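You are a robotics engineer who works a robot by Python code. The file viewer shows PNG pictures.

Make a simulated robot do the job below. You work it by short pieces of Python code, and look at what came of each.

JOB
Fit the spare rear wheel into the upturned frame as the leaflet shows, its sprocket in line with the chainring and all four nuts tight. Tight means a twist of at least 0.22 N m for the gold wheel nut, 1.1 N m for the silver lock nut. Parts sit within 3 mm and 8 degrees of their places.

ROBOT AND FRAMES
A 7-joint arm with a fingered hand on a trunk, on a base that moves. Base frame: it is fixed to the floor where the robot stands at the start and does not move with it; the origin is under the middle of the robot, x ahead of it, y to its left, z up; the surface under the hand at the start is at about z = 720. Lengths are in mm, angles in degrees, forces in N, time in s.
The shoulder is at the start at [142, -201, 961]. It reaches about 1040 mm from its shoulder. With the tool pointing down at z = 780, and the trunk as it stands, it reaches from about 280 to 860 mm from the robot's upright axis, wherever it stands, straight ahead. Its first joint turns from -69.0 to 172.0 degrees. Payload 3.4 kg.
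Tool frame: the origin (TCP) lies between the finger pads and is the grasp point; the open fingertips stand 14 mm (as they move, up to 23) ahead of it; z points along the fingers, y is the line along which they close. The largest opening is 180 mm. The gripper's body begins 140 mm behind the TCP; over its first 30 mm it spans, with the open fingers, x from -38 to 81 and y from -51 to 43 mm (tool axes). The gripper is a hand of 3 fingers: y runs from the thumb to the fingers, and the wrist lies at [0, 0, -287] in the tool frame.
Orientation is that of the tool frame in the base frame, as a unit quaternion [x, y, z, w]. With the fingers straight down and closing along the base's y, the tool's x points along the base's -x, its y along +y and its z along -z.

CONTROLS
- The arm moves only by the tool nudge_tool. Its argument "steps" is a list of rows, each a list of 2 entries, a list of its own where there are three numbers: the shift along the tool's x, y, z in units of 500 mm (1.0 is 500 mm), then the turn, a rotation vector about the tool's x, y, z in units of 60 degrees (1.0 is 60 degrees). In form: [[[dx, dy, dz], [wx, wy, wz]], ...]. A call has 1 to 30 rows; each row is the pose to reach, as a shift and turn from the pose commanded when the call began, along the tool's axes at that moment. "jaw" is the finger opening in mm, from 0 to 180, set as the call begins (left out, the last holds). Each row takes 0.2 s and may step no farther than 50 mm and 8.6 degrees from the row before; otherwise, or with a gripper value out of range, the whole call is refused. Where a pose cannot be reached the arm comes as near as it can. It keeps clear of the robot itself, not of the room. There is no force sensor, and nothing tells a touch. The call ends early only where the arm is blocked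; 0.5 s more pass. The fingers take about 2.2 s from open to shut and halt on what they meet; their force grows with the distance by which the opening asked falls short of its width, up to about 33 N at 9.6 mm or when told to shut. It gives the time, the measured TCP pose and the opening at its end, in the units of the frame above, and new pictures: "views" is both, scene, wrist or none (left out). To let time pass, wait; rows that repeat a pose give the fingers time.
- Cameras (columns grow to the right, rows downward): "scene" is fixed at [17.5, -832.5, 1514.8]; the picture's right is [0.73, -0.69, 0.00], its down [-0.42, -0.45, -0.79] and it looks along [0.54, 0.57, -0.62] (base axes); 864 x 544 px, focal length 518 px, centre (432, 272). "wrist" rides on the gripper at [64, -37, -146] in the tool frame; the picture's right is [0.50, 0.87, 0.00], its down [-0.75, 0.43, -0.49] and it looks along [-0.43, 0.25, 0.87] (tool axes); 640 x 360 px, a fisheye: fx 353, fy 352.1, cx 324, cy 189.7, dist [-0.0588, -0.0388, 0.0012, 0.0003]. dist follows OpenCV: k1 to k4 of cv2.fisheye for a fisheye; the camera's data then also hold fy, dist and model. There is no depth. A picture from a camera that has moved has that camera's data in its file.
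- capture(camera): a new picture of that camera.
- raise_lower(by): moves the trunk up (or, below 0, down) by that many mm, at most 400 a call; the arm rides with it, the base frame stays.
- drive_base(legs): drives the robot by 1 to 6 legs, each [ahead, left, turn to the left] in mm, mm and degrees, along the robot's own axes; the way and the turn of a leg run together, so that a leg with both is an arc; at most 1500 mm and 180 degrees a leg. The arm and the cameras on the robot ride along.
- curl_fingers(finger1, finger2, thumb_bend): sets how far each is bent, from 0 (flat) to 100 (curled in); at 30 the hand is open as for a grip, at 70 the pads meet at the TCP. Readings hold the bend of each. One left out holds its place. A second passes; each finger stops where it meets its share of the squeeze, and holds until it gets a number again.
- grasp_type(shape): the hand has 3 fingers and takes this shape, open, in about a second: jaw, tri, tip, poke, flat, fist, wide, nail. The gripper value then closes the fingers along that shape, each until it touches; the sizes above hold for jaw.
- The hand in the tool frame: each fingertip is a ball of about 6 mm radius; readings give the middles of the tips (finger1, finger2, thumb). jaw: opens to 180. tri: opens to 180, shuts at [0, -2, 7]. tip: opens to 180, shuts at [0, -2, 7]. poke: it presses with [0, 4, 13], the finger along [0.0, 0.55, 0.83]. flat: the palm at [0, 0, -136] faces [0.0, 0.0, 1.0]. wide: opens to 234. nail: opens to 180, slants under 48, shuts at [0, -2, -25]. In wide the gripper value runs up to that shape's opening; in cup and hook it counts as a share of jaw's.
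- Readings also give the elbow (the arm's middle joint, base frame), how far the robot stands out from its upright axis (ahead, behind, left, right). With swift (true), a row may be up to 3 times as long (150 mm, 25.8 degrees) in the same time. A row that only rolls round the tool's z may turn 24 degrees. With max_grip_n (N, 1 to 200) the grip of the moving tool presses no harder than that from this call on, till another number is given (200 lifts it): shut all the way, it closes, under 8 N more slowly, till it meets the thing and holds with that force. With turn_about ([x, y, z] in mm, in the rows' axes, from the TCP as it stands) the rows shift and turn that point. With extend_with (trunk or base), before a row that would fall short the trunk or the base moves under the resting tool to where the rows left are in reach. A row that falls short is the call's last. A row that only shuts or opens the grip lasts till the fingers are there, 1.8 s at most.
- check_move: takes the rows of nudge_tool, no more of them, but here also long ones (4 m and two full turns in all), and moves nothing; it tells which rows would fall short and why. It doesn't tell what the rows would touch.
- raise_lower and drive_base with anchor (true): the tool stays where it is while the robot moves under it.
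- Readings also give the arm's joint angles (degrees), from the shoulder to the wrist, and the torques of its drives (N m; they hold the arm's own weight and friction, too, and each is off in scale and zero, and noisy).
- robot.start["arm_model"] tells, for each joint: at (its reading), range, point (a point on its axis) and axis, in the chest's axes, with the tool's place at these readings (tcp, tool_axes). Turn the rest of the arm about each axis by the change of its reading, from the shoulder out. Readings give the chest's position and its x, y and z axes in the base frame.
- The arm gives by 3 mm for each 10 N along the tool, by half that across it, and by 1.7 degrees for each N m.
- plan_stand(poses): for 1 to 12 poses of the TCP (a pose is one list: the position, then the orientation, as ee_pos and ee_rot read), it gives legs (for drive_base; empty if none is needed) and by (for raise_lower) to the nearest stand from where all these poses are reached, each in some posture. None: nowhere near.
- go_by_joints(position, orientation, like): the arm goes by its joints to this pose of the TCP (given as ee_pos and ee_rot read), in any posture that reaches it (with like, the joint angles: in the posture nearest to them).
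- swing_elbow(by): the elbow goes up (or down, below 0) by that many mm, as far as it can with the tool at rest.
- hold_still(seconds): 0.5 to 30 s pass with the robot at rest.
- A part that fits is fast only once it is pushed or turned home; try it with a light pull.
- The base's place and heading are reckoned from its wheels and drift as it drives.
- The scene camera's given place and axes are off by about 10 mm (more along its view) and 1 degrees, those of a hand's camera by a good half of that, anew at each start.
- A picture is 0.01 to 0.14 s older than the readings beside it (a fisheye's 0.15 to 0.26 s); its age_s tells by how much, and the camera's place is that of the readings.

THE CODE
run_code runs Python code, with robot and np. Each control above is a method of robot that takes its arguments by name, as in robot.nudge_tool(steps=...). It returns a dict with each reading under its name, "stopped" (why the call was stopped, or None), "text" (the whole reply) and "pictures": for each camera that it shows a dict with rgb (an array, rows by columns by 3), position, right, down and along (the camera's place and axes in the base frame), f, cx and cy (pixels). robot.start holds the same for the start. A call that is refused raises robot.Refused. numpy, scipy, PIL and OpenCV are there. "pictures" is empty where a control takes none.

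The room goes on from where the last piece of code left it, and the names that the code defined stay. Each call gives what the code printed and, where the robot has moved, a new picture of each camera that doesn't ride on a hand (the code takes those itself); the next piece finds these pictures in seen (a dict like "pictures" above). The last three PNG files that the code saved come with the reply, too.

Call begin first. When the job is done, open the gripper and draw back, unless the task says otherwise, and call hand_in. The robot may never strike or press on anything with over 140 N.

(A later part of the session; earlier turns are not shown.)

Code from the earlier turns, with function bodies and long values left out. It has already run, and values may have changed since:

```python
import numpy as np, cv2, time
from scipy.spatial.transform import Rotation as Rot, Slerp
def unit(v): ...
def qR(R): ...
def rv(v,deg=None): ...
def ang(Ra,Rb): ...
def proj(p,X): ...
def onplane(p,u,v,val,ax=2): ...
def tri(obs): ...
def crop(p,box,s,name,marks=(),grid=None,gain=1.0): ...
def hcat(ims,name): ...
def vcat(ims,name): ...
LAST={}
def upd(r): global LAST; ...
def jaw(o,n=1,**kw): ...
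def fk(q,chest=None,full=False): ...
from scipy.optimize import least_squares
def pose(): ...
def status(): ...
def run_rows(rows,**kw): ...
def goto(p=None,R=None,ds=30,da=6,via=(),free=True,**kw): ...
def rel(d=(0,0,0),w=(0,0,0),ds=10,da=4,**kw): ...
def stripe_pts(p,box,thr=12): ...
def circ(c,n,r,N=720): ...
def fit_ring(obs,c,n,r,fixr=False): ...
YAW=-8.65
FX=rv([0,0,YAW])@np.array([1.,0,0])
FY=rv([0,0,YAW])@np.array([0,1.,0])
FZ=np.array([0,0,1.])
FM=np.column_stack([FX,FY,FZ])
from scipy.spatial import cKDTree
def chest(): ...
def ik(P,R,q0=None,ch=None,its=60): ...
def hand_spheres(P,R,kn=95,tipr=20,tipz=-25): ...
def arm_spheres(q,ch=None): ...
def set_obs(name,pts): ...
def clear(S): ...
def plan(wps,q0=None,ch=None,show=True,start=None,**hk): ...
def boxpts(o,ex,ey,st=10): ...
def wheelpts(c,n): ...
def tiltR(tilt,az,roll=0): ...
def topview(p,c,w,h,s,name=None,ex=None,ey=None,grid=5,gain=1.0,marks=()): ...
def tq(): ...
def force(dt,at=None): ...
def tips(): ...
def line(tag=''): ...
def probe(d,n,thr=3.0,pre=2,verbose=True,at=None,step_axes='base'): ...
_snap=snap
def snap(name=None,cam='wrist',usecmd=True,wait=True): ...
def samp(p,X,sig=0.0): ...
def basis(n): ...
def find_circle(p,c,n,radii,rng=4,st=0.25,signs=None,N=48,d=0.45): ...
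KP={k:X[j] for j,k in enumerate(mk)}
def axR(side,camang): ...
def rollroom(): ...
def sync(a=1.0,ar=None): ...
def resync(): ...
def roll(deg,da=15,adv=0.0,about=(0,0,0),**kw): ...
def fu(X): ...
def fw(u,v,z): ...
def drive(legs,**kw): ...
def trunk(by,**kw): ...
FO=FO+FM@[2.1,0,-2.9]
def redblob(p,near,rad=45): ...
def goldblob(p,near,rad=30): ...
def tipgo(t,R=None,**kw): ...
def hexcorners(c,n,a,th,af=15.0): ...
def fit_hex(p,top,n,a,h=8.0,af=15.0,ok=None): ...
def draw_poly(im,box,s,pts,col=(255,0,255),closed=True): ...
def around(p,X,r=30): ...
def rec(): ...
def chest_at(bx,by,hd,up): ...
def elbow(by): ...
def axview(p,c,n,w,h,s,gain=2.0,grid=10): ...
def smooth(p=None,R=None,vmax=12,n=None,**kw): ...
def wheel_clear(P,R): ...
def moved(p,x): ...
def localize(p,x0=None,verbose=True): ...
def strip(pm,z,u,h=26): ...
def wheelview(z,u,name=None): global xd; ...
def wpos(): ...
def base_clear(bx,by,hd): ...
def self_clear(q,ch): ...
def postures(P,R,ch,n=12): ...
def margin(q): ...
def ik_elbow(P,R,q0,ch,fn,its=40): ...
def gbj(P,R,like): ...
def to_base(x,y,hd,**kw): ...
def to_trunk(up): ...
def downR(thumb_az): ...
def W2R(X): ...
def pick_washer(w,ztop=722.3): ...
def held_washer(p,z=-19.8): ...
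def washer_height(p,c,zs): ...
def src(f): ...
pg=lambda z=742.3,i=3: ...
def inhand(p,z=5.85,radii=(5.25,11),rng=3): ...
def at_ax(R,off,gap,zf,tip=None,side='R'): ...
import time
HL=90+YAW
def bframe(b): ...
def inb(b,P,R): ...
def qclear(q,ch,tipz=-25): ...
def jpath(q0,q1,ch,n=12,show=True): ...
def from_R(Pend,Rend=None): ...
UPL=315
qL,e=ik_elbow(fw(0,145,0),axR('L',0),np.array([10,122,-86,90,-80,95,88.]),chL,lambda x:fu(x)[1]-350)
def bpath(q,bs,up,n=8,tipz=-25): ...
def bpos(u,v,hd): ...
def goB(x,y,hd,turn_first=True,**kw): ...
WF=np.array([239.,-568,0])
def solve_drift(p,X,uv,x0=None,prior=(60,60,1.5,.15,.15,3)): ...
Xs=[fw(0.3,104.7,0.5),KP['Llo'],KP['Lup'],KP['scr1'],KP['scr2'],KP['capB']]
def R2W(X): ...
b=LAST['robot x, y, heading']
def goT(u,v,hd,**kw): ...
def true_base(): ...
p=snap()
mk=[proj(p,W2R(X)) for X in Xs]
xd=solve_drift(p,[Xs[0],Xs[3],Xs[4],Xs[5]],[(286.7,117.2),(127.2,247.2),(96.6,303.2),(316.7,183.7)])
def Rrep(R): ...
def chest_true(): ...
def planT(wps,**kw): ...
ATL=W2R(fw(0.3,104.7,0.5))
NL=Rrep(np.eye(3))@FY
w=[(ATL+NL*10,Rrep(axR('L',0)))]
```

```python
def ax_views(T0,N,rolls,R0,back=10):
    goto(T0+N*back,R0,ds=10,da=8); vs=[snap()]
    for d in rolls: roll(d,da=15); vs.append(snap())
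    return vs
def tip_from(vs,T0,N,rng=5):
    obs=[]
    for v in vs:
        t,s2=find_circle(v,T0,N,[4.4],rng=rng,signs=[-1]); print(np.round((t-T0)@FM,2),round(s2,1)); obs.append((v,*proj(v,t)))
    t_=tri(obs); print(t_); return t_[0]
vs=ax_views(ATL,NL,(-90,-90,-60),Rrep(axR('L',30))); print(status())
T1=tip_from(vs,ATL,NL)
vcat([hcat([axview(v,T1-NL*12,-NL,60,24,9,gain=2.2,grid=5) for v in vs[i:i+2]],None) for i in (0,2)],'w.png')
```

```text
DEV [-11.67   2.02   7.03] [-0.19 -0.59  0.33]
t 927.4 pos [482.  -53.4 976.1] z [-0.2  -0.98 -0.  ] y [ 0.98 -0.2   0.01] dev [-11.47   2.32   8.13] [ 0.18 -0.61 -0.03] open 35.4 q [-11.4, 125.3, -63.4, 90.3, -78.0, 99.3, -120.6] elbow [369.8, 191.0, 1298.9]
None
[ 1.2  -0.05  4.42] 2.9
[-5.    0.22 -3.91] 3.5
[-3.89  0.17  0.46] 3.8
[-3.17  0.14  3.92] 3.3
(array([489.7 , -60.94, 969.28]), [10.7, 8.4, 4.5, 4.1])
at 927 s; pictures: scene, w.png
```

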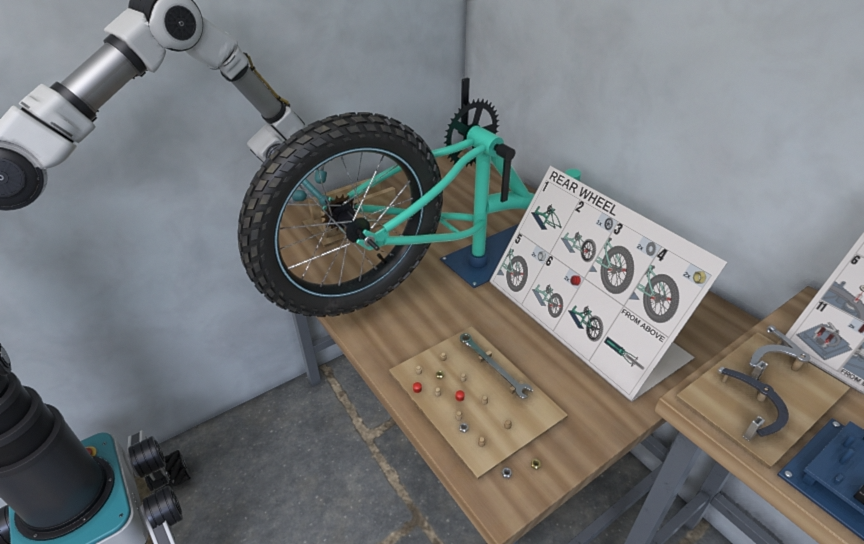

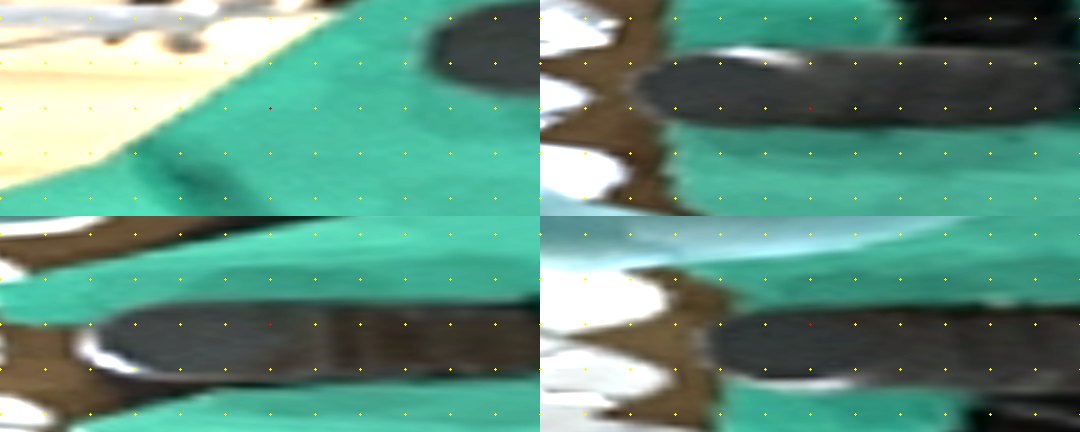

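```python
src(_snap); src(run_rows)
jaw(36); upd(robot.hold_still(seconds=1)); resync(); print(status())
p=snap(); crop(p,(0,0,640,360),1.5,'w.png',marks=[proj(p,ATL)],gain=1.3)
```

```text
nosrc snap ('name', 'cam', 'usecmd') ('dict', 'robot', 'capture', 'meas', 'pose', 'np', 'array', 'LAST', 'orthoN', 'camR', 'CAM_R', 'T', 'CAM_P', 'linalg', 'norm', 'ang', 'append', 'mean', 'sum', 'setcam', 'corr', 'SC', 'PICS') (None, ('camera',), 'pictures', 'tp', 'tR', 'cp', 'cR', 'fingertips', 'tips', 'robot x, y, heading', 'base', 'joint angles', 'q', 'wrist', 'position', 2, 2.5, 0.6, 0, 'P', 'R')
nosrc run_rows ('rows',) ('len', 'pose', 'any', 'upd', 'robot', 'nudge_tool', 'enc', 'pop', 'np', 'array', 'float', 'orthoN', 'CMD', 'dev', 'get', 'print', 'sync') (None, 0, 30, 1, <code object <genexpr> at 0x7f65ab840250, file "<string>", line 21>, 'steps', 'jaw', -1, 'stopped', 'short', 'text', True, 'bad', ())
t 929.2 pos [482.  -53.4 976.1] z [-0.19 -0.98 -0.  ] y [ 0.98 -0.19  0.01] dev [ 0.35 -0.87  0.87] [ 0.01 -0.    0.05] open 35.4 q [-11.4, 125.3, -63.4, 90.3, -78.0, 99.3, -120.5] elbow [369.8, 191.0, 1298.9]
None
at 929 s; pictures: scene, w.png
```

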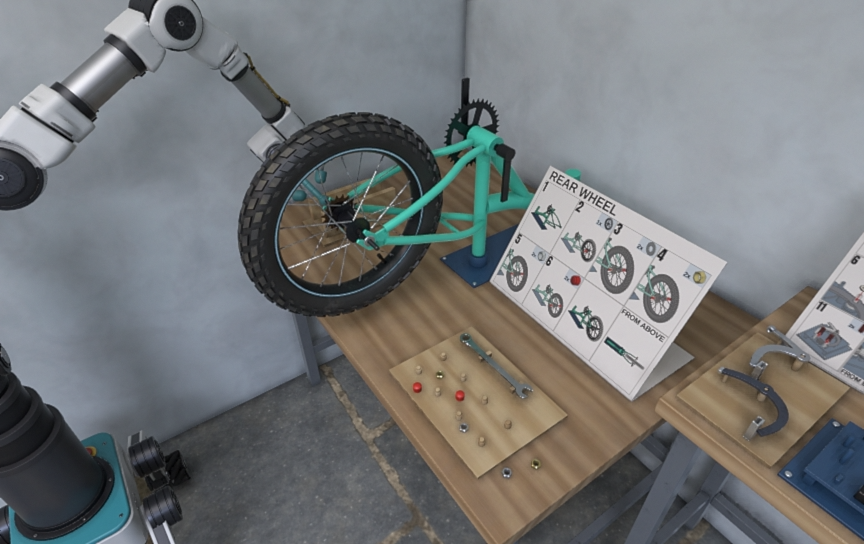

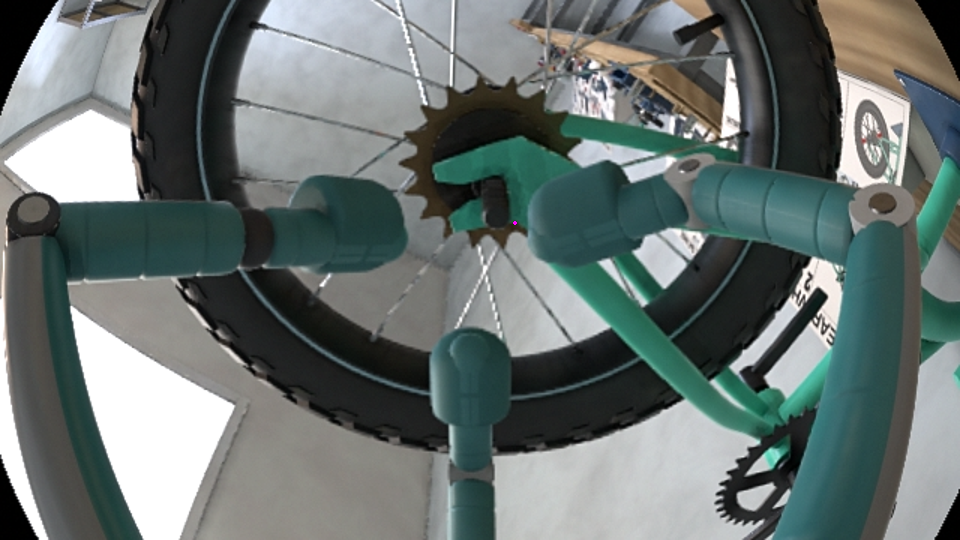

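```python
def cyl_contour(p,T,N,r,L):
    """silhouette points (3D) and outward normals of a cylinder end seen from p: tip T, outward axis N"""
    N=unit(N); d=p['position']-T; a=unit(d-N*(d@N)); b=np.cross(N,a); pts=[];nr=[]
    for s in np.linspace(1,L,10):
        for sg in (1,-1): pts.append(T-N*s+b*sg*r); nr.append(b*sg)
    for t in np.radians(np.linspace(-75,75,16)):
        n=-a*np.cos(t)+b*np.sin(t); pts.append(T+n*r); nr.append(n)
    return np.array(pts),np.array(nr)
from scipy.ndimage import map_coordinates
def imsamp(g,uv): return np.stack([map_coordinates(g[...,k],[uv[:,1],uv[:,0]],order=1,mode='nearest') for k in range(3)],1)
def fit_axle(vs,T0,N,r=4.6,L=14,rng=7,fixv=False,verbose=True):
    e1,e2=basis(N)[:2]; G=[cv2.GaussianBlur(v['rgb'].astype(np.float32),(0,0),0.5) for v in vs]
    def score(T):
        s=0
        for v,g in zip(vs,G):
            P_,n_=cyl_contour(v,T,N,r,L); o=imsamp(g,proj(v,P_+n_*0.7)); i=imsamp(g,proj(v,P_-n_*0.7))
            s+=np.mean(np.sqrt(np.linalg.norm(o-i,axis=1))*np.exp(-np.maximum(i.max(1)-70,0)/60))
        return s/len(vs)
    T=np.array(T0,float)
    for R_,st,Rv in ((rng,1.0,0 if fixv else rng),(1.0,0.25,0 if fixv else 1.5)):
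        best=(-1,T)
        for c in np.arange(-Rv,Rv+1e-6,st*2 if Rv else 1):
            for a in np.arange(-R_,R_+1e-6,st):
                for b in np.arange(-R_,R_+1e-6,st):
                    X=T+e1*a+e2*b+N*c; s=score(X)
                    if s>best[0]: best=(s,X)
        T=best[1]
    if verbose: print('axle tip',T,'moved',np.round((T-T0)@FM,2),'score',round(best[0],2))
    return T
def show_ax(vs,T,N,name='w.png'):
    ims=[axview(v,T-N*12,-N,60,24,9,gain=2.0,grid=5) for v in vs]
    return vcat([hcat(ims[i:i+2],None) for i in range(0,len(ims),2)],name)
t0=time.time()
Rn=pose()[1]; goto(ATL+NL*12-FX*4+FZ*2,Rrep(axR('L',-210)),ds=5); vs=[snap()]; line()
for d in (90,90,70): roll(d,da=15); vs.append(snap()); line()
T1=fit_axle(vs,ATL,NL); show_ax(vs,T1,NL); print(time.time()-t0)
```

```text
cmd [489.9  -53.16 969.97] dev [-0.5  -0.04  0.13] tq [ 5.5  20.13 -0.33 -4.91 -0.09  0.59  0.06] tips [ 20.5  11.9 -25.3 -21.   11.8 -25.3   0.1 -24.6 -24.9] o 35.4
 cmd [489.9  -53.16 969.97] dev [-0.7  -1.14 -0.87] tq [ 5.61 18.16 -1.45 -5.78 -0.17  0.64  0.04] tips [ 20.5  11.9 -25.3 -21.   11.8 -25.3   0.1 -24.6 -24.9] o 35.4
 cmd [489.9  -53.16 969.97] dev [-1.5  -0.64  0.53] tq [ 8.15 15.91 -2.91 -5.28 -0.26  0.61  0.04] tips [ 20.5  11.9 -25.3 -21.   11.8 -25.3   0.1 -24.6 -24.9] o 35.4
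 cmd [489.9  -53.16 969.97] dev [-0.3  -1.64 -1.07] tq [ 9.34 13.83 -5.   -4.41 -0.48  0.54 -0.01] tips [ 20.5  11.9 -25.3 -21.   11.8 -25.3   0.1 -24.6 -24.9] o 35.4
axle tip [485.25 -68.87 969.98] moved [-5.7  -4.25  2.  ] score 5.99
24.703784227371216
at 937 s; pictures: scene, w.png
```

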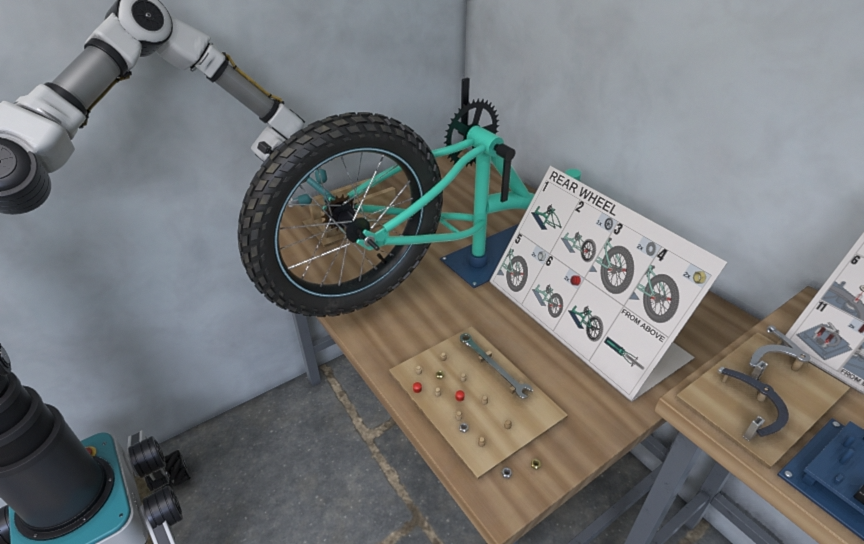

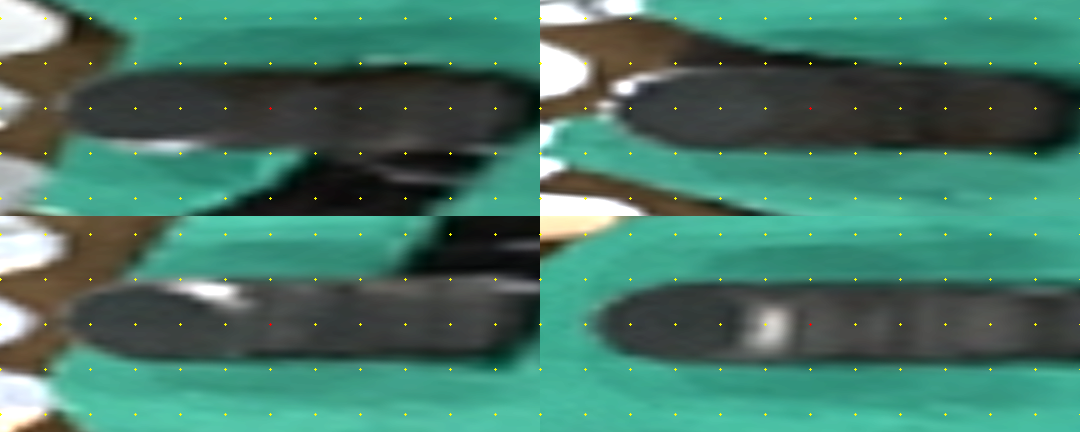

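```python
def wheel_axis(vs,T,N):
    obs=[]
    c=T-N*(104.7-19)
    for v in vs:
        sp=stripe_pts(v,(20,5,620,355),thr=8); ring=proj(v,circ(c,N,154.6)); d=cKDTree(ring).query(sp)[0]; obs.append((v,sp[d<9]))
    c2,n2,r,e=fit_ring(obs,c,N,154.6); n2=n2*np.sign(n2@N)
    print('ring n',[len(o[1]) for o in obs],'r',round(r,1),'e',round(e,2),'yaw',round(np.degrees(np.arctan2(-n2[0]*np.sign(n2[1]),abs(n2[1]))),2),'pitch',round(np.degrees(np.arcsin(n2[2])),2),'centre-tip',np.round([(c2-T)@np.cross(n2,FZ),(c2-T)@n2,(c2-T)[2]],1))
    return c2,n2
c2,n2=wheel_axis(vs,T1,NL); print(YAW-xd[5])
def set_drift(Trep,Ttrue,yaw):
    global xd
    x=np.zeros(6); x[5]=yaw; x[:3]=Ttrue-FO-rv(x[3:])@(Trep-FO); xd=x; print('xd',xd)
TLw=fw(0.3,104.7,0.4); TRw=fw(0,-105.5,0.3)
```

```text
ring n [960, 1625, 1076, 871] r 153.6 e 0.73 yaw -11.42 pitch 0.01 centre-tip [  0.1 -82.9  -0.2]
-11.216269543385268
at 937 s; pictures: none, as the robot has not moved
```

```python
set_drift(T1,TLw,YAW+11.42); NL=Rrep(np.eye(3))@FY; ATL=T1.copy(); print(true_base())
def TP(u,v,z): return W2R(fw(u,v,z-FO[2]))
RL0=axR('L',0); 
def tiltL(t,ca=0): return rv(FX*t)@axR('L',ca)     # t=90: pointing down
print(tiltL(90)[:,2])
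for ca in (0,-60,-120,-180):
  for (uu,vv) in ((-15,200),):
    w=[(TP(0,150,969.6),Rrep(axR('L',ca/2+20))),(TP(0,150,969.6),Rrep(axR('L',ca))),(TP(-15,170,900),Rrep(tiltL(30,ca))),(TP(uu,190,820),Rrep(tiltL(60,ca))),(TP(uu,vv,780),Rrep(tiltL(90,ca))),(TP(uu,vv,702),Rrep(tiltL(90,ca)))]
    print(ca); q_=planT(w[:-1],tipz=-25); q_=planT(w,tipz=-25); print(fu(fk(q_,chest_true(),True)[2][3]))
```

```text
xd [ 4.1  46.58  0.02  0.    0.    2.77]
[-699.7  190.    81.7]
[-0. -0. -1.]
0
ikerr 0.2 q [  47.  141. -108.  102.  -44.   39.   51.] {'palm': (46, 'wheel'), 'cam': (15, 'wheel'), 'fing': (61, 'stand'), 'upper': (44, 'wall'), 'elbow': (4, 'wall'), 'fore': (32, 'wall'), 'wrist': (49, 'wall')}
ikerr 0.2 q [  52.  132. -116.   99.  -45.   31.   52.] {'palm': (46, 'wheel'), 'cam': (15, 'wheel'), 'fing': (0, 'table'), 'upper': (44, 'wall'), 'elbow': (4, 'wall'), 'fore': (18, 'wheel'), 'wrist': (2, 'wheel')}
[-187.54   82.31  311.08]
-60
ikerr 0.1 q [  51.  141. -108.  101.  -49.   42.   -5.] {'palm': (46, 'wheel'), 'cam': (57, 'wheel'), 'fing': (40, 'wheel'), 'upper': (46, 'wall'), 'elbow': (6, 'wall'), 'fore': (39, 'wall'), 'wrist': (49, 'wall')}
ikerr 0.1 q [  56.  133. -116.   98.  -51.   34.   -4.] {'palm': (46, 'wheel'), 'cam': (57, 'wheel'), 'fing': (0, 'table'), 'upper': (46, 'wall'), 'elbow': (6, 'wall'), 'fore': (7, 'wheel'), 'wrist': (3, 'wheel')}
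[-191.22   67.92  302.1 ]
-120
ikerr 0.1 q [  54.  142. -107.  101.  -52.   44.  -63.] {'palm': (46, 'wheel'), 'cam': (91, 'stand'), 'fing': (57, 'wheel'), 'upper': (47, 'wall'), 'elbow': (7, 'wall'), 'fore': (38, 'wheel'), 'wrist': (50, 'wall')}
ikerr 0.1 q [  59.  134. -116.   97.  -55.   36.  -61.] {'palm': (46, 'wheel'), 'cam': (62, 'stand'), 'fing': (0, 'table'), 'upper': (47, 'wall'), 'elbow': (7, 'wall'), 'fore': (-2, 'wheel'), 'wrist': (4, 'wheel')}
[-194.34   56.76  294.27]
-180
ikerr 0.3 q [  57.  142. -107.  100.  -55.   46. -121.] {'palm': (46, 'wheel'), 'cam': (63, 'stand'), 'fing': (40, 'wheel'), 'upper': (47, 'wall'), 'elbow': (7, 'wall'), 'fore': (32, 'wheel'), 'wrist': (50, 'wall')}
ikerr 0.3 q [  61.  134. -116.   97.  -58.   38. -120.] {'palm': (46, 'wheel'), 'cam': (63, 'stand'), 'fing': (0, 'table'), 'upper': (47, 'wall'), 'elbow': (7, 'wall'), 'fore': (-9, 'wheel'), 'wrist': (5, 'wheel')}
[-196.91   48.18  287.66]
at 937 s; pictures: none, as the robot has not moved
```

```python
cht=chest_true(); qn=np.array(LAST['joint angles'])
qL0,e=ik_elbow(fw(0,135,0),axR('L',-60),qL,cht,lambda x:fu(x)[1]-335); print(qL0,qclear(qL0,cht))
for (uu,vv) in ((-20,200),(-25,250)):
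  for ev in (220,280,340):
    for ca in (-60,):
        qS,e=ik_elbow(fw(uu,vv,790-969.6),tiltL(90,ca),qL0,cht,lambda x:fu(x)[1]-ev)
        qS2,e2=ik(fw(uu,vv,702-969.6),tiltL(90,ca),qS,cht)
        d=jpath(qL0,qS,cht,show=False); 
        print(uu,vv,ev,np.round(qS),round(e,1),np.round(fu(fk(qS,cht,True)[2][3])),np.round(qS2),'\n   path',d,'\n   low',qclear(qS2,cht))
```

```text
[-12.37 122.36 -59.21  86.   -79.31 103.25  28.07] {'palm': (73, 'wall'), 'cam': (169, 'stand'), 'fing': (67, 'wheel'), 'upper': (153, 'wall'), 'elbow': (110, 'wall'), 'fore': (74, 'wall'), 'wrist': (71, 'wall')}
-20 200 220 [  14.  139. -108.  114.   16.   26.  -58.] 0.0 [-216.  220.  414.] [  21.  128. -111.  111.   18.   16.  -60.] 
   path {'palm': (47, 'wheel'), 'cam': (51, 'wheel'), 'fing': (37, 'stand'), 'upper': (153, 'wall'), 'elbow': (110, 'wall'), 'fore': (74, 'wall'), 'wrist': (71, 'wall')} 
   low {'palm': (48, 'wheel'), 'cam': (96, 'frame'), 'fing': (0, 'table'), 'upper': (198, 'wheel'), 'elbow': (171, 'wheel'), 'fore': (47, 'wheel'), 'wrist': (18, 'wheel')}
-20 200 280 [   1.  138. -105.  118.   40.   28.  -78.] 0.3 [-211.  280.  410.] [  10.  127. -105.  116.   44.   17.  -82.] 
   path {'palm': (47, 'wheel'), 'cam': (51, 'wheel'), 'fing': (29, 'stand'), 'upper': (153, 'wall'), 'elbow': (110, 'wall'), 'fore': (74, 'wall'), 'wrist': (71, 'wall')} 
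   low {'palm': (47, 'wheel'), 'cam': (96, 'frame'), 'fing': (1, 'table'), 'upper': (228, 'wheel'), 'elbow': (200, 'wheel'), 'fore': (47, 'wheel'), 'wrist': (34, 'wheel')}
-20 200 340 [ -12.  137. -101.  120.   57.   34.  -90.] 0.0 [-207.  340.  391.] [ -5. 126. -98. 118.  64.  22. -97.] 
   path {'palm': (47, 'wheel'), 'cam': (51, 'wheel'), 'fing': (25, 'stand'), 'upper': (148, 'wall'), 'elbow': (106, 'wall'), 'fore': (74, 'wall'), 'wrist': (71, 'wall')} 
   low {'palm': (47, 'wheel'), 'cam': (96, 'frame'), 'fing': (1, 'table'), 'upper': (191, 'wall'), 'elbow': (148, 'wall'), 'fore': (47, 'wheel'), 'wrist': (43, 'wheel')}
-25 250 220 [  15.  139. -101.  113.    4.   25.  -42.] 0.2 [-217.  220.  415.] [  18.  127. -104.  110.    5.   16.  -43.] 
   path {'palm': (73, 'wall'), 'cam': (91, 'wheel'), 'fing': (24, 'stand'), 'upper': (153, 'wall'), 'elbow': (110, 'wall'), 'fore': (74, 'wall'), 'wrist': (71, 'wall')} 
   low {'palm': (70, 'stand'), 'cam': (87, 'stand'), 'fing': (0, 'table'), 'upper': (206, 'wheel'), 'elbow': (174, 'wheel'), 'fore': (97, 'wheel'), 'wrist': (54, 'wheel')}
-25 250 280 [  2. 139. -99. 118.  30.  25. -64.] 0.2 [-218.  280.  417.] [  8. 128. -99. 115.  32.  15. -66.] 
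   path {'palm': (73, 'wall'), 'cam': (86, 'stand'), 'fing': (26, 'stand'), 'upper': (153, 'wall'), 'elbow': (110, 'wall'), 'fore': (74, 'wall'), 'wrist': (71, 'wall')} 
   low {'palm': (70, 'stand'), 'cam': (87, 'stand'), 'fing': (0, 'table'), 'upper': (236, 'wall'), 'elbow': (192, 'wall'), 'fore': (96, 'wheel'), 'wrist': (67, 'wheel')}
-25 250 340 [-10. 140. -95. 121.  50.  30. -80.] 0.2 [-220.  340.  406.] [ -3. 128. -92. 119.  56.  17. -85.] 
   path {'palm': (73, 'wall'), 'cam': (77, 'stand'), 'fing': (29, 'stand'), 'upper': (148, 'wall'), 'elbow': (105, 'wall'), 'fore': (74, 'wall'), 'wrist': (69, 'wall')} 
   low {'palm': (70, 'stand'), 'cam': (87, 'stand'), 'fing': (0, 'table'), 'upper': (191, 'wall'), 'elbow': (147, 'wall'), 'fore': (96, 'wheel'), 'wrist': (81, 'wheel')}
at 937 s; pictures: none, as the robot has not moved
```

```python
ch0=chest_at(0,0,0,UPL)
bT=true_base(); bxy=fw(bT[0],bT[1],0); Rb_=rv([0,0,bT[2]])
qS,e=ik_elbow(fw(-25,250,830-969.6),tiltL(90,-60),qL0,cht,lambda x:fu(x)[1]-270); PS,RS=fk(qS,ch0)[:2]; print(qS,PS,RS)
def simrows(q,P0,R0,P1,R1,ch,n=20):
    w=Rot.from_matrix(R0.T@R1).as_rotvec(degrees=True); em=0
    for t in np.linspace(0,1,n)[1:]:
        q,e=ik(P0+(P1-P0)*t,R0@rv(w*t),q,ch); em=max(em,e)
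    return q,em
# reverse: from the station posture to the right-hand carry pose
q1=np.array([-6.8,125.6,13.1,83.5,-55.6,88.2,35.9]); P1,R1=fk(q1,ch0)[:2]; print(P1, ang(R1,RS))
mid=np.array([330,-620,920.])
qa,e1=simrows(qS,PS,RS,mid,RS,ch0); print(qa,e1,fk(qa,ch0,True)[2][3])
qb,e2=simrows(qa,mid,RS,P1-[0,0,100],R1,ch0); print(qb,e2,fk(qb,ch0,True)[2][3])
qa,e1=simrows(q1,P1,R1,mid,RS,ch0); print('fwd',qa,e1,fk(qa,ch0,True)[2][3])
qb,e2=simrows(qa,mid,RS,PS,RS,ch0); print(qb,e2,fk(qb,ch0,True)[2][3], fk(qS,ch0,True)[2][3])
```

```text
[   4.5   144.31 -100.07  116.83   20.67   30.    -56.16] [  61.14 -673.55  835.6 ] [[-0.87 -0.5  -0.  ]
 [-0.5   0.87 -0.01]
 [ 0.01 -0.   -1.  ]]
[ 514.89 -460.02 1055.26] 26.533163263747404
[  4.22 146.96 -57.77 103.02 -17.7   47.21   9.69] 0.28196246753063653 [ 108.98 -434.9  1425.38]
[ -9.62 146.96 -19.41  95.11 -26.9   56.75  17.83] 0.2292697643365884 [ 196.15 -421.3  1410.54]
fwd [ 46.85 118.42 -50.51  95.77 -68.77  79.59  43.89] 0.2936944426383789 [ -16.74 -553.21 1260.51]
[ 68.8  143.59 -93.68 102.07 -69.36  64.52  13.21] 0.0017315546031341118 [-186.   -456.9  1264.57] [  83.8  -452.53 1413.79]
at 937 s; pictures: none, as the robot has not moved
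```

```python
for up in (315,270,230):
    ch=chest_at(*bpos(-695,188,HL),up)
    qa,e=ik_elbow(fw(0,135,0),axR('L',-60),qL0,ch,lambda x:fu(x)[1]-335)
    qb,e2=ik_elbow(fw(-25,250,810-969.6),tiltL(90,-60),qa,ch,lambda x:fu(x)[1]-280)
    qc,e3=ik(fw(-25,250,702-969.6),tiltL(90,-60),qb,ch); qd,e4=ik(fw(-25,250,860-969.6),tiltL(90,-60),qb,ch)
    print(up,np.round(qa),np.round(qb),np.round(qc),np.round(qd),e,e2,'\n  ',jpath(qa,qb,ch,show=False))
# floor pick
for (bu,bv) in ((-690,-450),(-690,-520),(-640,-520)):
  for up in (520,490):
    ch=chest_at(*bpos(bu,bv,HL),min(up,467)); ch=(ch[0]-[0,0,(up-467)*0.95]+rv([0,0,HL])@[(up-467)*.6,0,0],ch[1])
    qs=postures(WF+[0,0,-18],tiltL(90,-60),ch,n=8)
    print(bu,bv,up,[np.round(q_).tolist() for q_ in qs[:3]])
```

```text
315 [-13. 122. -59.  86. -79. 103.  28.] [  3. 141. -99. 118.  26.  27. -61.] [ 10. 127. -99. 115.  29.  14. -64.] [-25. 147. -98. 122.  58.  48. -86.] 0.046915436369909094 0.0019266363578029273 
   {'palm': (73, 'wall'), 'cam': (88, 'wheel'), 'fing': (39, 'stand'), 'upper': (153, 'wall'), 'elbow': (109, 'wall'), 'fore': (74, 'wall'), 'wrist': (71, 'wall')}
270 [-24. 117. -51.  82. -78. 103.  31.] [ -3. 136. -95. 118.  36.  22. -68.] [  5. 121. -96. 114.  39.  10. -71.] [ -6. 142. -96. 119.  35.  29. -66.] 0.07660591666028888 0.002745846718987777 
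   {'palm': (73, 'wall'), 'cam': (88, 'wheel'), 'fing': (42, 'stand'), 'upper': (153, 'wall'), 'elbow': (110, 'wall'), 'fore': (74, 'wall'), 'wrist': (68, 'wall')}
230 [-37. 113. -41.  77. -77. 103.  32.] [ -9. 131. -90. 118.  45.  18. -74.] [  1. 115. -91. 111.  49.   6. -79.] [-12. 138. -92. 120.  44.  25. -72.] 0.042704033505239485 0.2445891900059467 
   {'palm': (73, 'wall'), 'cam': (88, 'wheel'), 'fing': (42, 'stand'), 'upper': (153, 'wall'), 'elbow': (110, 'wall'), 'fore': (74, 'wall'), 'wrist': (61, 'wall')}
-690 -450 520 [[6.0, 34.0, -46.0, 19.0, 156.0, -21.0, 137.0], [13.0, 21.0, 91.0, 13.0, 19.0, -36.0, 133.0], [-1.0, 30.0, -61.0, 20.0, 27.0, 20.0, -81.0]]
-690 -450 490 []
-690 -520 520 [[-2.0, 23.0, 15.0, 18.0, -83.0, 27.0, -42.0], [-0.0, 39.0, -59.0, 42.0, 41.0, 5.0, -94.0], [0.0, 19.0, 44.0, 19.0, -112.0, 32.0, -43.0]]
-690 -520 490 [[18.0, 30.0, -124.0, 20.0, 86.0, 22.0, -85.0], [18.0, 30.0, -123.0, 20.0, 86.0, 22.0, -85.0], [10.0, 25.0, -0.0, 20.0, 81.0, -24.0, 166.0]]
-640 -520 520 [[12.0, 45.0, -75.0, 49.0, 160.0, 3.0, 159.0], [33.0, 13.0, 136.0, 40.0, -22.0, -44.0, 120.0], [-8.0, 33.0, -35.0, 38.0, -29.0, 7.0, -45.0]]
-640 -520 490 [[-1.0, 14.0, 16.0, 42.0, 46.0, -28.0, -172.0], [-1.0, 14.0, 16.0, 42.0, 46.0, -28.0, -172.0], [28.0, 14.0, 124.0, 25.0, -18.0, -36.0, 131.0]]
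at 937 s; pictures: none, as the robot has not moved
```

```python
UPL=270
goto(TP(0,140,969.6),Rrep(axR('L',-20)),ds=10,da=8); roll(-40); 
to_trunk(UPL); jaw(36); resync(); print(status())
cht=chest_true(); qn=np.array(LAST['joint angles'])
qS,e=ik_elbow(fw(-25,250,830-969.6),tiltL(90,-60),np.array([-3,136,-95,118,36,22,-68.]),cht,lambda x:fu(x)[1]-280); print(qS,e)
print(jpath(qn,qS,cht,show=True))
```

```text
trunk [-273.0, 270.0] [-167.7, 181.2, 1166.9] None
t 943.3 pos [ 492.   -36.2 1017.4] z [-0.19 -0.98  0.  ] y [-0.85  0.17  0.5 ] dev [-0.54 -0.89 -0.2 ] [-0.    0.05  0.04] open 35.4 q [-26.3, 126.8, -56.3, 86.2, -71.7, 98.0, 26.9] elbow [369.1, 219.3, 1333.9]
None
[ -4.21 138.75 -95.5  118.44  33.36  24.69 -64.94] 0.07720114746180606
[ -5. 137.  50.] [ 0. -1. -0.] ('fing', (66, 'wheel')) 232
[-40. 134.  13.] [-0.1  -0.98 -0.16] ('fing', (50, 'wheel')) 230
[-74. 141. -22.] [-0.21 -0.93 -0.31] ('fing', (68, 'wheel')) 228
[-104.  157.  -55.] [-0.3  -0.84 -0.45] ('wrist', (73, 'wall')) 225
[-127.  180.  -83.] [-0.38 -0.72 -0.58] ('wrist', (77, 'wall')) 223
[-140.  207. -106.] [-0.42 -0.58 -0.7 ] ('wrist', (84, 'wall')) 220
[-141.  235. -125.] [-0.43 -0.43 -0.79] ('wrist', (94, 'wall')) 218
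[-132.  259. -138.] [-0.4  -0.29 -0.87] ('fing', (90, 'stand')) 215
[-112.  276. -145.] [-0.33 -0.16 -0.93] ('fing', (74, 'stand')) 212
[ -84.  281. -148.] [-0.23 -0.07 -0.97] ('fing', (62, 'stand')) 209
[ -54.  273. -146.] [-0.12 -0.01 -0.99] ('fing', (56, 'stand')) 206
[ -25.  250. -140.] [ 0. -0. -1.] ('fing', (59, 'stand')) 203
{'palm': (71, 'wall'), 'cam': (90, 'wheel'), 'fing': (50, 'wheel'), 'upper': (125, 'wall'), 'elbow': (82, 'wall'), 'fore': (72, 'wall'), 'wrist': (69, 'wall')}
at 943 s; pictures: scene
```

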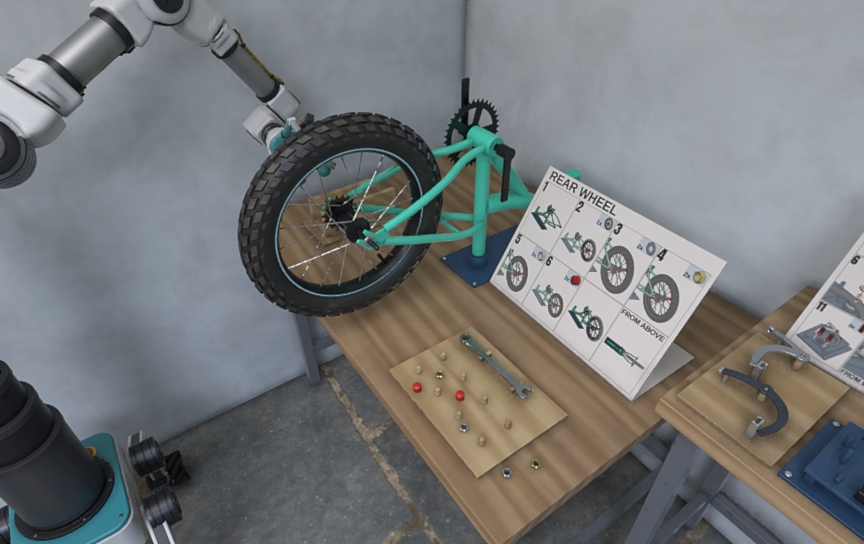

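```python
def gbq(q):
    P_,R_=fk(q,chest())[:2]; return gbj(P_,R_,q)
qmid=ik_elbow(fw(-50,185,-70),tiltL(45,-60),(qn+qS)/2,cht,lambda x:fu(x)[1]-320)[0]; print(qmid)
print(jpath(qn,qmid,cht,show=False)); print(jpath(qmid,qS,cht,n=6))
gbq(qS); jaw(36); resync()
p=snap(); crop(p,(0,0,640,360),1.5,'w.png',marks=[proj(p,TP(-25,250,720)),proj(p,TP(55,315,815)),proj(p,TP(-76,250,720))])
print(fu(R2W(pose()[0])))
```

```text
[-10.34 137.72 -71.18 103.16 -50.42  57.67  21.46]
{'palm': (71, 'wall'), 'cam': (151, 'wheel'), 'fing': (54, 'wheel'), 'upper': (125, 'wall'), 'elbow': (82, 'wall'), 'fore': (72, 'wall'), 'wrist': (69, 'wall')}
[-50. 185. -70.] [ 0.   -0.71 -0.71] ('fing', (71, 'wheel')) 207
[ -91.  215. -103.] [-0.15 -0.54 -0.83] ('fing', (82, 'stand')) 206
[-105.  249. -125.] [-0.22 -0.35 -0.91] ('fing', (78, 'stand')) 205
[ -93.  273. -137.] [-0.21 -0.17 -0.96] ('fing', (73, 'stand')) 205
[ -62.  276. -141.] [-0.12 -0.05 -0.99] ('fing', (63, 'stand')) 204
[ -25.  250. -140.] [ 0. -0. -1.] ('fing', (59, 'stand')) 203
{'palm': (101, 'wheel'), 'cam': (90, 'wheel'), 'fing': (59, 'stand'), 'upper': (168, 'wall'), 'elbow': (124, 'wall'), 'fore': (108, 'wall'), 'wrist': (85, 'wall')}
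t 946.3 pos [488.5  78.  828.5] z [-0. -0. -1.] y [-0.95 -0.32  0.  ] dev [-0.76 -0.52 -1.47] [-0.18  0.15  0.13] open 35.7 q [-1.9, 139.3, -96.5, 118.5, 29.3, 24.3, -62.0] elbow [302.1, 140.3, 1432.1]
[ -24.91  250.03 -140.85]
at 947 s; pictures: scene, w.png
```

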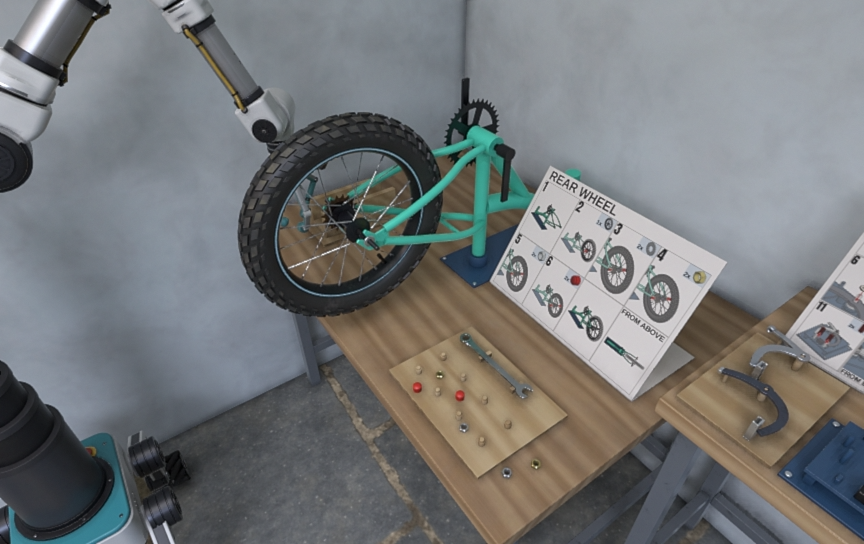

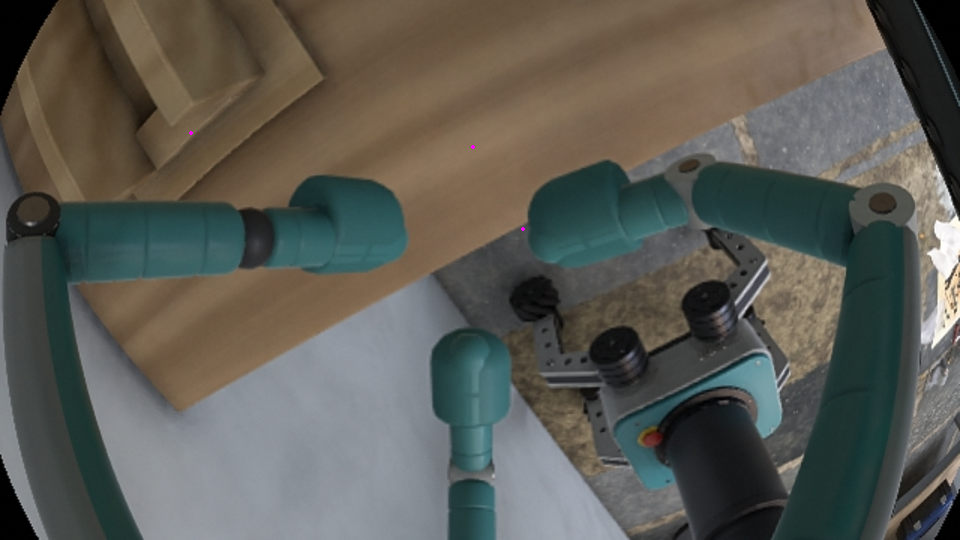

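```python
pS=p; pm=moved(p,xd)
for uv,z in [((432,273),0),((625,538),0),((325,80),720),((180,410),720),((190,100),815),((430,275),720),((880,52),720)]: print(uv,z,np.round(fu(onplane(pm,uv[0]/1.5,uv[1]/1.5,z))))
w=[(TP(-20,225,770),pose()[1]),(TP(-20,225,712),pose()[1])]; planT(w,tipz=-25)
goto(*w[1],via=w[:1],ds=15); print(status())
probe([0,0,-0.8],18,thr=2.0); print(status()); zSL=pose()[0][2]
rel([0,0,8],ds=4); goto(TP(-25,240,820),ds=15); print(status()); qS1=np.array(LAST['joint angles']); print(qclear(qS1,chest_true()))
```

```text
(432, 273) 0 [-377.  562. -970.]
(625, 538) 0 [-1609.   569.  -970.]
(325, 80) 720 [  44.  294. -250.]
(180, 410) 720 [ -74.  546. -250.]
(190, 100) 815 [  64.  308. -155.]
(430, 275) 720 [ -76.  307. -250.]
(880, 52) 720 [ -75.  -17. -250.]
ikerr 0.0 q [   8.  122. -101.  112.   32.   12.  -67.] {'palm': (72, 'wheel'), 'cam': (78, 'wheel'), 'fing': (10, 'table'), 'upper': (220, 'wheel'), 'elbow': (183, 'wall'), 'fore': (74, 'wheel'), 'wrist': (46, 'wheel')}
t 949.4 pos [489.   52.8 713.4] z [-0.01 -0.   -1.  ] y [-0.95 -0.32  0.01] dev [-0.13 -0.2   1.06] [-0.03  0.07  0.01] open 35.7 q [9.8, 123.1, -102.4, 112.8, 30.4, 12.0, -66.5] elbow [352.8, 72.9, 1347.6]
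None
touch at [489.13  53.   700.34] F [0.1  0.77 2.27] hist [-0.5, -0.8, -0.3, -1.5, 0.6, -1.4, -0.3, -0.2, -0.7, -0.0, -0.6, 0.9, 2.3] dev [ 0.07 -0.2   2.36]
t 957.0 pos [489.2  52.8 702.7] z [ 0. -0. -1.] y [-0.95 -0.32  0.  ] dev [ 0.07 -0.2   2.36] [ 0.02 -0.25 -0.06] open 36.5 q [11.1, 121.5, -103.0, 112.0, 30.6, 10.8, -66.8] elbow [359.0, 71.0, 1335.9]
None
t 959.9 pos [487.1  66.4 819.7] z [-0. -0. -1.] y [-0.95 -0.32  0.  ] dev [-0.11 -1.77 -0.21] [-0.   -0.04 -0.03] open 35.4 q [-0.2, 137.9, -98.0, 118.5, 29.7, 22.8, -63.6] elbow [306.1, 127.6, 1427.0]
None
{'palm': (87, 'wheel'), 'cam': (75, 'wheel'), 'fing': (64, 'stand'), 'upper': (230, 'wall'), 'elbow': (186, 'wall'), 'fore': (142, 'wheel'), 'wrist': (117, 'wheel')}
at 960 s; pictures: scene
```

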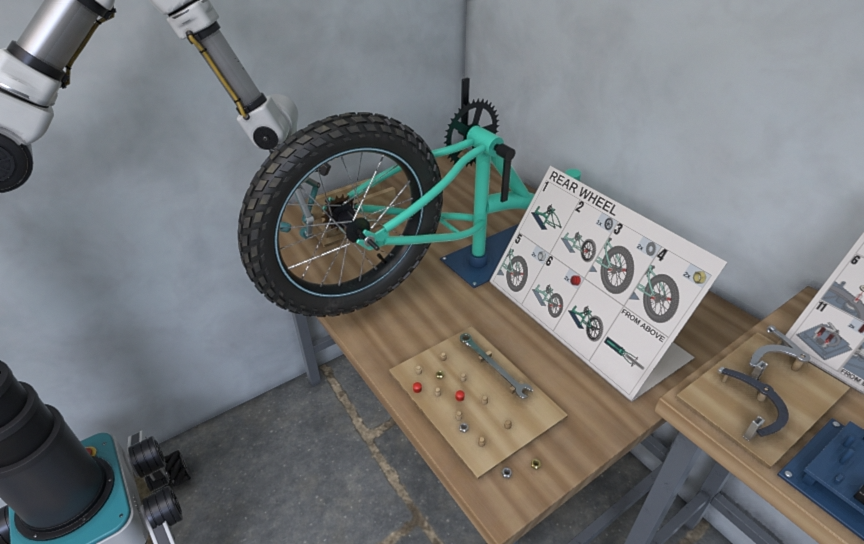

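```python
b0=true_base(); print(b0)
bpath(qS1,[bpos(b0[0],b0[1],b0[2]),bpos(-1075,b0[1],b0[2]),bpos(-1075,-330,b0[2]),bpos(-830,-330,b0[2]),bpos(-830,-520,b0[2])],UPL)
def legsT(pts,**kw):
    """straight legs through true (u,v) points, heading kept"""
    b=LAST['robot x, y, heading']; cur=np.array([b[0],b[1],0.]); legs=[]
    for u,v in pts:
        X=W2R(fw(u,v,0))*[1,1,0]; d=rv([0,0,-b[2]])@(X-cur); legs.append([float(d[0]),float(d[1]),0.]); cur=X
    r=drive(legs,**kw); print('true base',true_base()); return r
def settle():
    upd(robot.hold_still(seconds=0.6)); upd(robot.nudge_tool(steps=[[[0,0,0],[0,0,0]]])); upd(robot.hold_still(seconds=0.5)); LAST['settled']=True; resync()
legsT([(-1075,b0[1]),(-1075,-330),(-830,-330),(-830,-520)]); print(status()); settle(); print(status())
p=snap(); crop(p,(0,0,640,360),1.5,'w.png',marks=[proj(p,W2R(WF)),proj(p,W2R(KP['capB'])),proj(p,W2R(KP['silvBtop']))])
```

```text
[-699.7  190.    81.7]
[-564.  224.   82.] {'palm': (96, 'wheel'), 'cam': (77, 'wheel'), 'fing': (63, 'stand'), 'upper': (217, 'wall'), 'elbow': (173, 'wall'), 'fore': (152, 'wheel'), 'wrist': (123, 'wheel'), 'base': (100, 'wall')}
[-642. -290.   82.] {'palm': (147, 'wheel'), 'cam': (104, 'wheel'), 'fing': (108, 'wheel'), 'upper': (217, 'wall'), 'elbow': (173, 'wall'), 'fore': (169, 'wheel'), 'wrist': (142, 'wheel'), 'base': (100, 'wall')}
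[-400. -327.   82.] {'palm': (188, 'wheel'), 'cam': (205, 'wheel'), 'fing': (131, 'table'), 'upper': (374, 'wheel'), 'elbow': (341, 'wheel'), 'fore': (195, 'wheel'), 'wrist': (153, 'wheel'), 'base': (620, 'wall')}
[-428. -514.   82.] {'palm': (188, 'wheel'), 'cam': (205, 'wheel'), 'fing': (131, 'table'), 'upper': (374, 'wheel'), 'elbow': (341, 'wheel'), 'fore': (195, 'wheel'), 'wrist': (153, 'wheel'), 'base': (620, 'wall')}
base [-455.9, -528.2, 77.6] None
true base [-835.9 -536.7   80.5]
t 969.1 pos [ 201.1 -626.8  825.4] z [ 0.01 -0.   -1.  ] y [-0.95 -0.3  -0.01] dev [-0.35 -0.02  0.23] [-0.05 -0.01  0.04] open 35.4 q [0.5, 138.4, -98.5, 119.1, 29.7, 22.4, -64.0] elbow [22.1, -568.4, 1430.5]
None
t 970.9 pos [ 206.9 -628.5  821. ] z [ 0. -0. -1.] y [-0.95 -0.3  -0.  ] dev [-1.12 -0.07  0.57] [-0.12  0.02  0.04] open 35.4 q [0.1, 137.4, -98.3, 117.9, 29.8, 23.0, -63.8] elbow [28.6, -570.0, 1426.9]
None
at 971 s; pictures: scene, w.png
```

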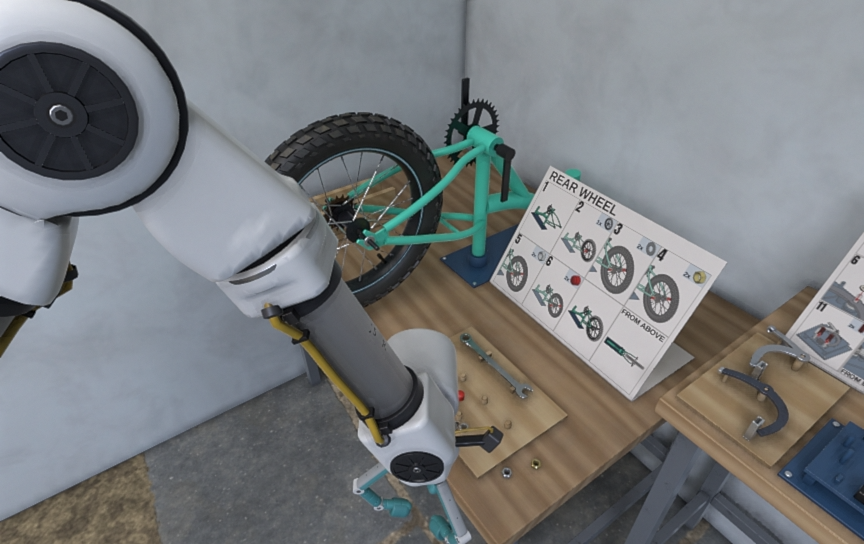

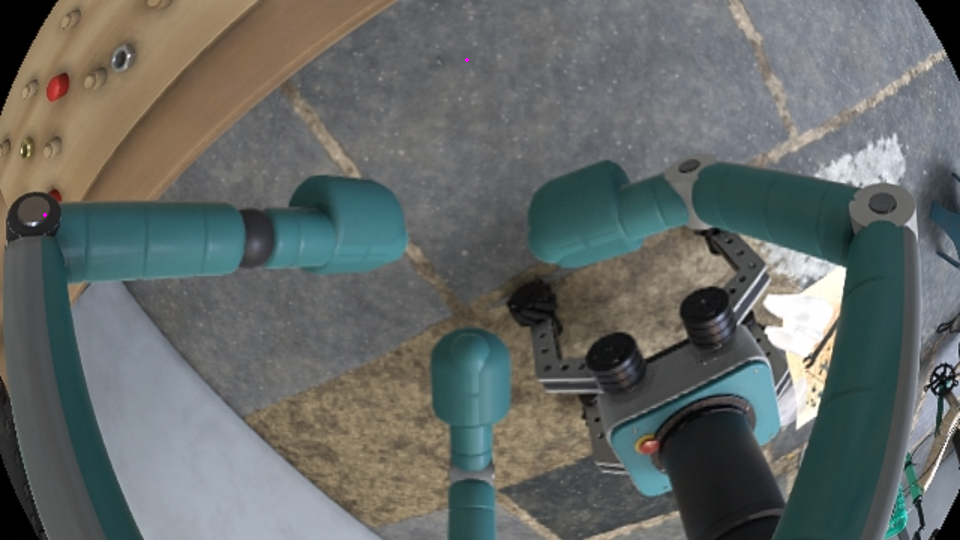

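```python
X=onplane(p,437/1.5,62/1.5,1); print(X, fu(R2W(X)))
a=crop(p,(272,22,312,62),12,None,gain=2.0)
mk=[proj(p,W2R(KP[k])) for k in ('capA','capB','goldA','silvAtop')]
hcat([a,crop(p,(0,0,160,160),3,None,marks=mk,grid=20)],'w.png')
```

```text
[ 244.46 -561.41    1.  ] [-138.2  -425.76 -968.58]
at 971 s; pictures: w.png
```

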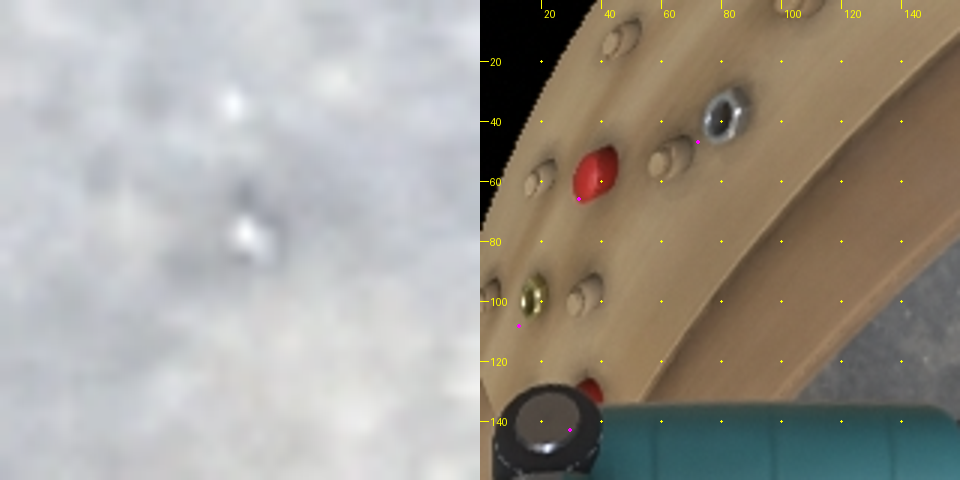

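```python
def solve_xy(p,X,uv,yawsig=0.3):
    global xd
    X=np.array(X,float); uv=np.array(uv,float); x0=xd.copy()
    xd=least_squares(lambda x:np.concatenate([((proj(moved(p,x),X)-uv)/0.8).ravel(),(x-np.array([x0[0],x0[1],0,0,0,x0[5]]))/np.array([60,60,.7,.08,.08,yawsig])]),x0,loss='soft_l1').x
    print('drift',np.round(xd,2),'res',np.round(np.linalg.norm(proj(moved(p,xd),X)-uv,axis=1),1))
solve_xy(p,[KP['capA'],KP['goldA']-[0,0,2],KP['silvAtop']-[0,0,1]],[(37.7,57.5),(17,98.5),(80,38.5)])
WFt=R2W(X); print(fu(WFt),true_base())
print(robot.plan_stand(poses=[[float(x) for x in (X[0],X[1],-20)]+[float(x) for x in qR(pose()[1])]])['text'])
chlow=chest_at(0,0,0,467); chlow=(chlow[0]+[28,0,-45],rv([0,30,0]))
Rrob=rv([0,0,-HL])@tiltL(90,-60)
for Pf in ([100,-470,-18],[150,-470,-18],[200,-440,-18]):
    qs=postures(np.array(Pf,float),Rrob,chlow,n=14)
    for q_ in qs[:5]: print(Pf,np.round(q_),np.round(fk(q_,chlow,True)[2][3]))
```

```text
drift [ 4.49 58.12  0.22 -0.01 -0.    2.99] res [0.4 1.9 1.1]
[-137.68 -414.97 -968.31] [-831.9 -527.3   80.5]
legs: [[0.0, -375.0, 0.0]]
by: -200.0
[100, -470, -18] [   3.    8.   27.   55.   31.  -38. -167.] [  26. -269.  565.]
[100, -470, -18] [  40.   42. -120.   56.  144.   17. -153.] [ 211. -441.  617.]
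[100, -470, -18] [  33.   44. -103.   39. -127.   -8.  107.] [ 178. -445.  618.]
[100, -470, -18] [  35.   43. -112.   37. -117.  -11.  103.] [ 185. -442.  615.]
[100, -470, -18] [ 31.  46. -95.  52. 163.   7. 170.] [ 175. -454.  626.]
[150, -470, -18] [ 45.   4. 144.  54. 162.  45. -72.] [ 249. -248.  541.]
[150, -470, -18] [   5.   13.   36.   41. -135.   36.   -9.] [  40. -308.  569.]
[150, -470, -18] [  8.  38. -39.  38. -73.  12.   4.] [  74. -421.  615.]
[150, -470, -18] [  44.   41. -126.   39. -112.  -11.  108.] [ 229. -436.  616.]
[150, -470, -18] [ 22.  -2.  65.  52.   8. -47. 170.] [ 135. -220.  533.]
[200, -440, -18] [  16.   -1.   66.   51. -163.   46.  -17.] [  94. -225.  539.]
[200, -440, -18] [  8.  37. -43.  60.  27. -21. -92.] [  73. -416.  611.]
[200, -440, -18] [  8.  37. -42.  60.  27. -21. -92.] [  73. -415.  611.]
[200, -440, -18] [ 10.  39. -48.  60.  25. -19. -85.] [  82. -424.  615.]
[200, -440, -18] [ 49.  -2. 138.  58. 163.  44. -67.] [ 274. -213.  545.]
at 971 s; pictures: scene
```

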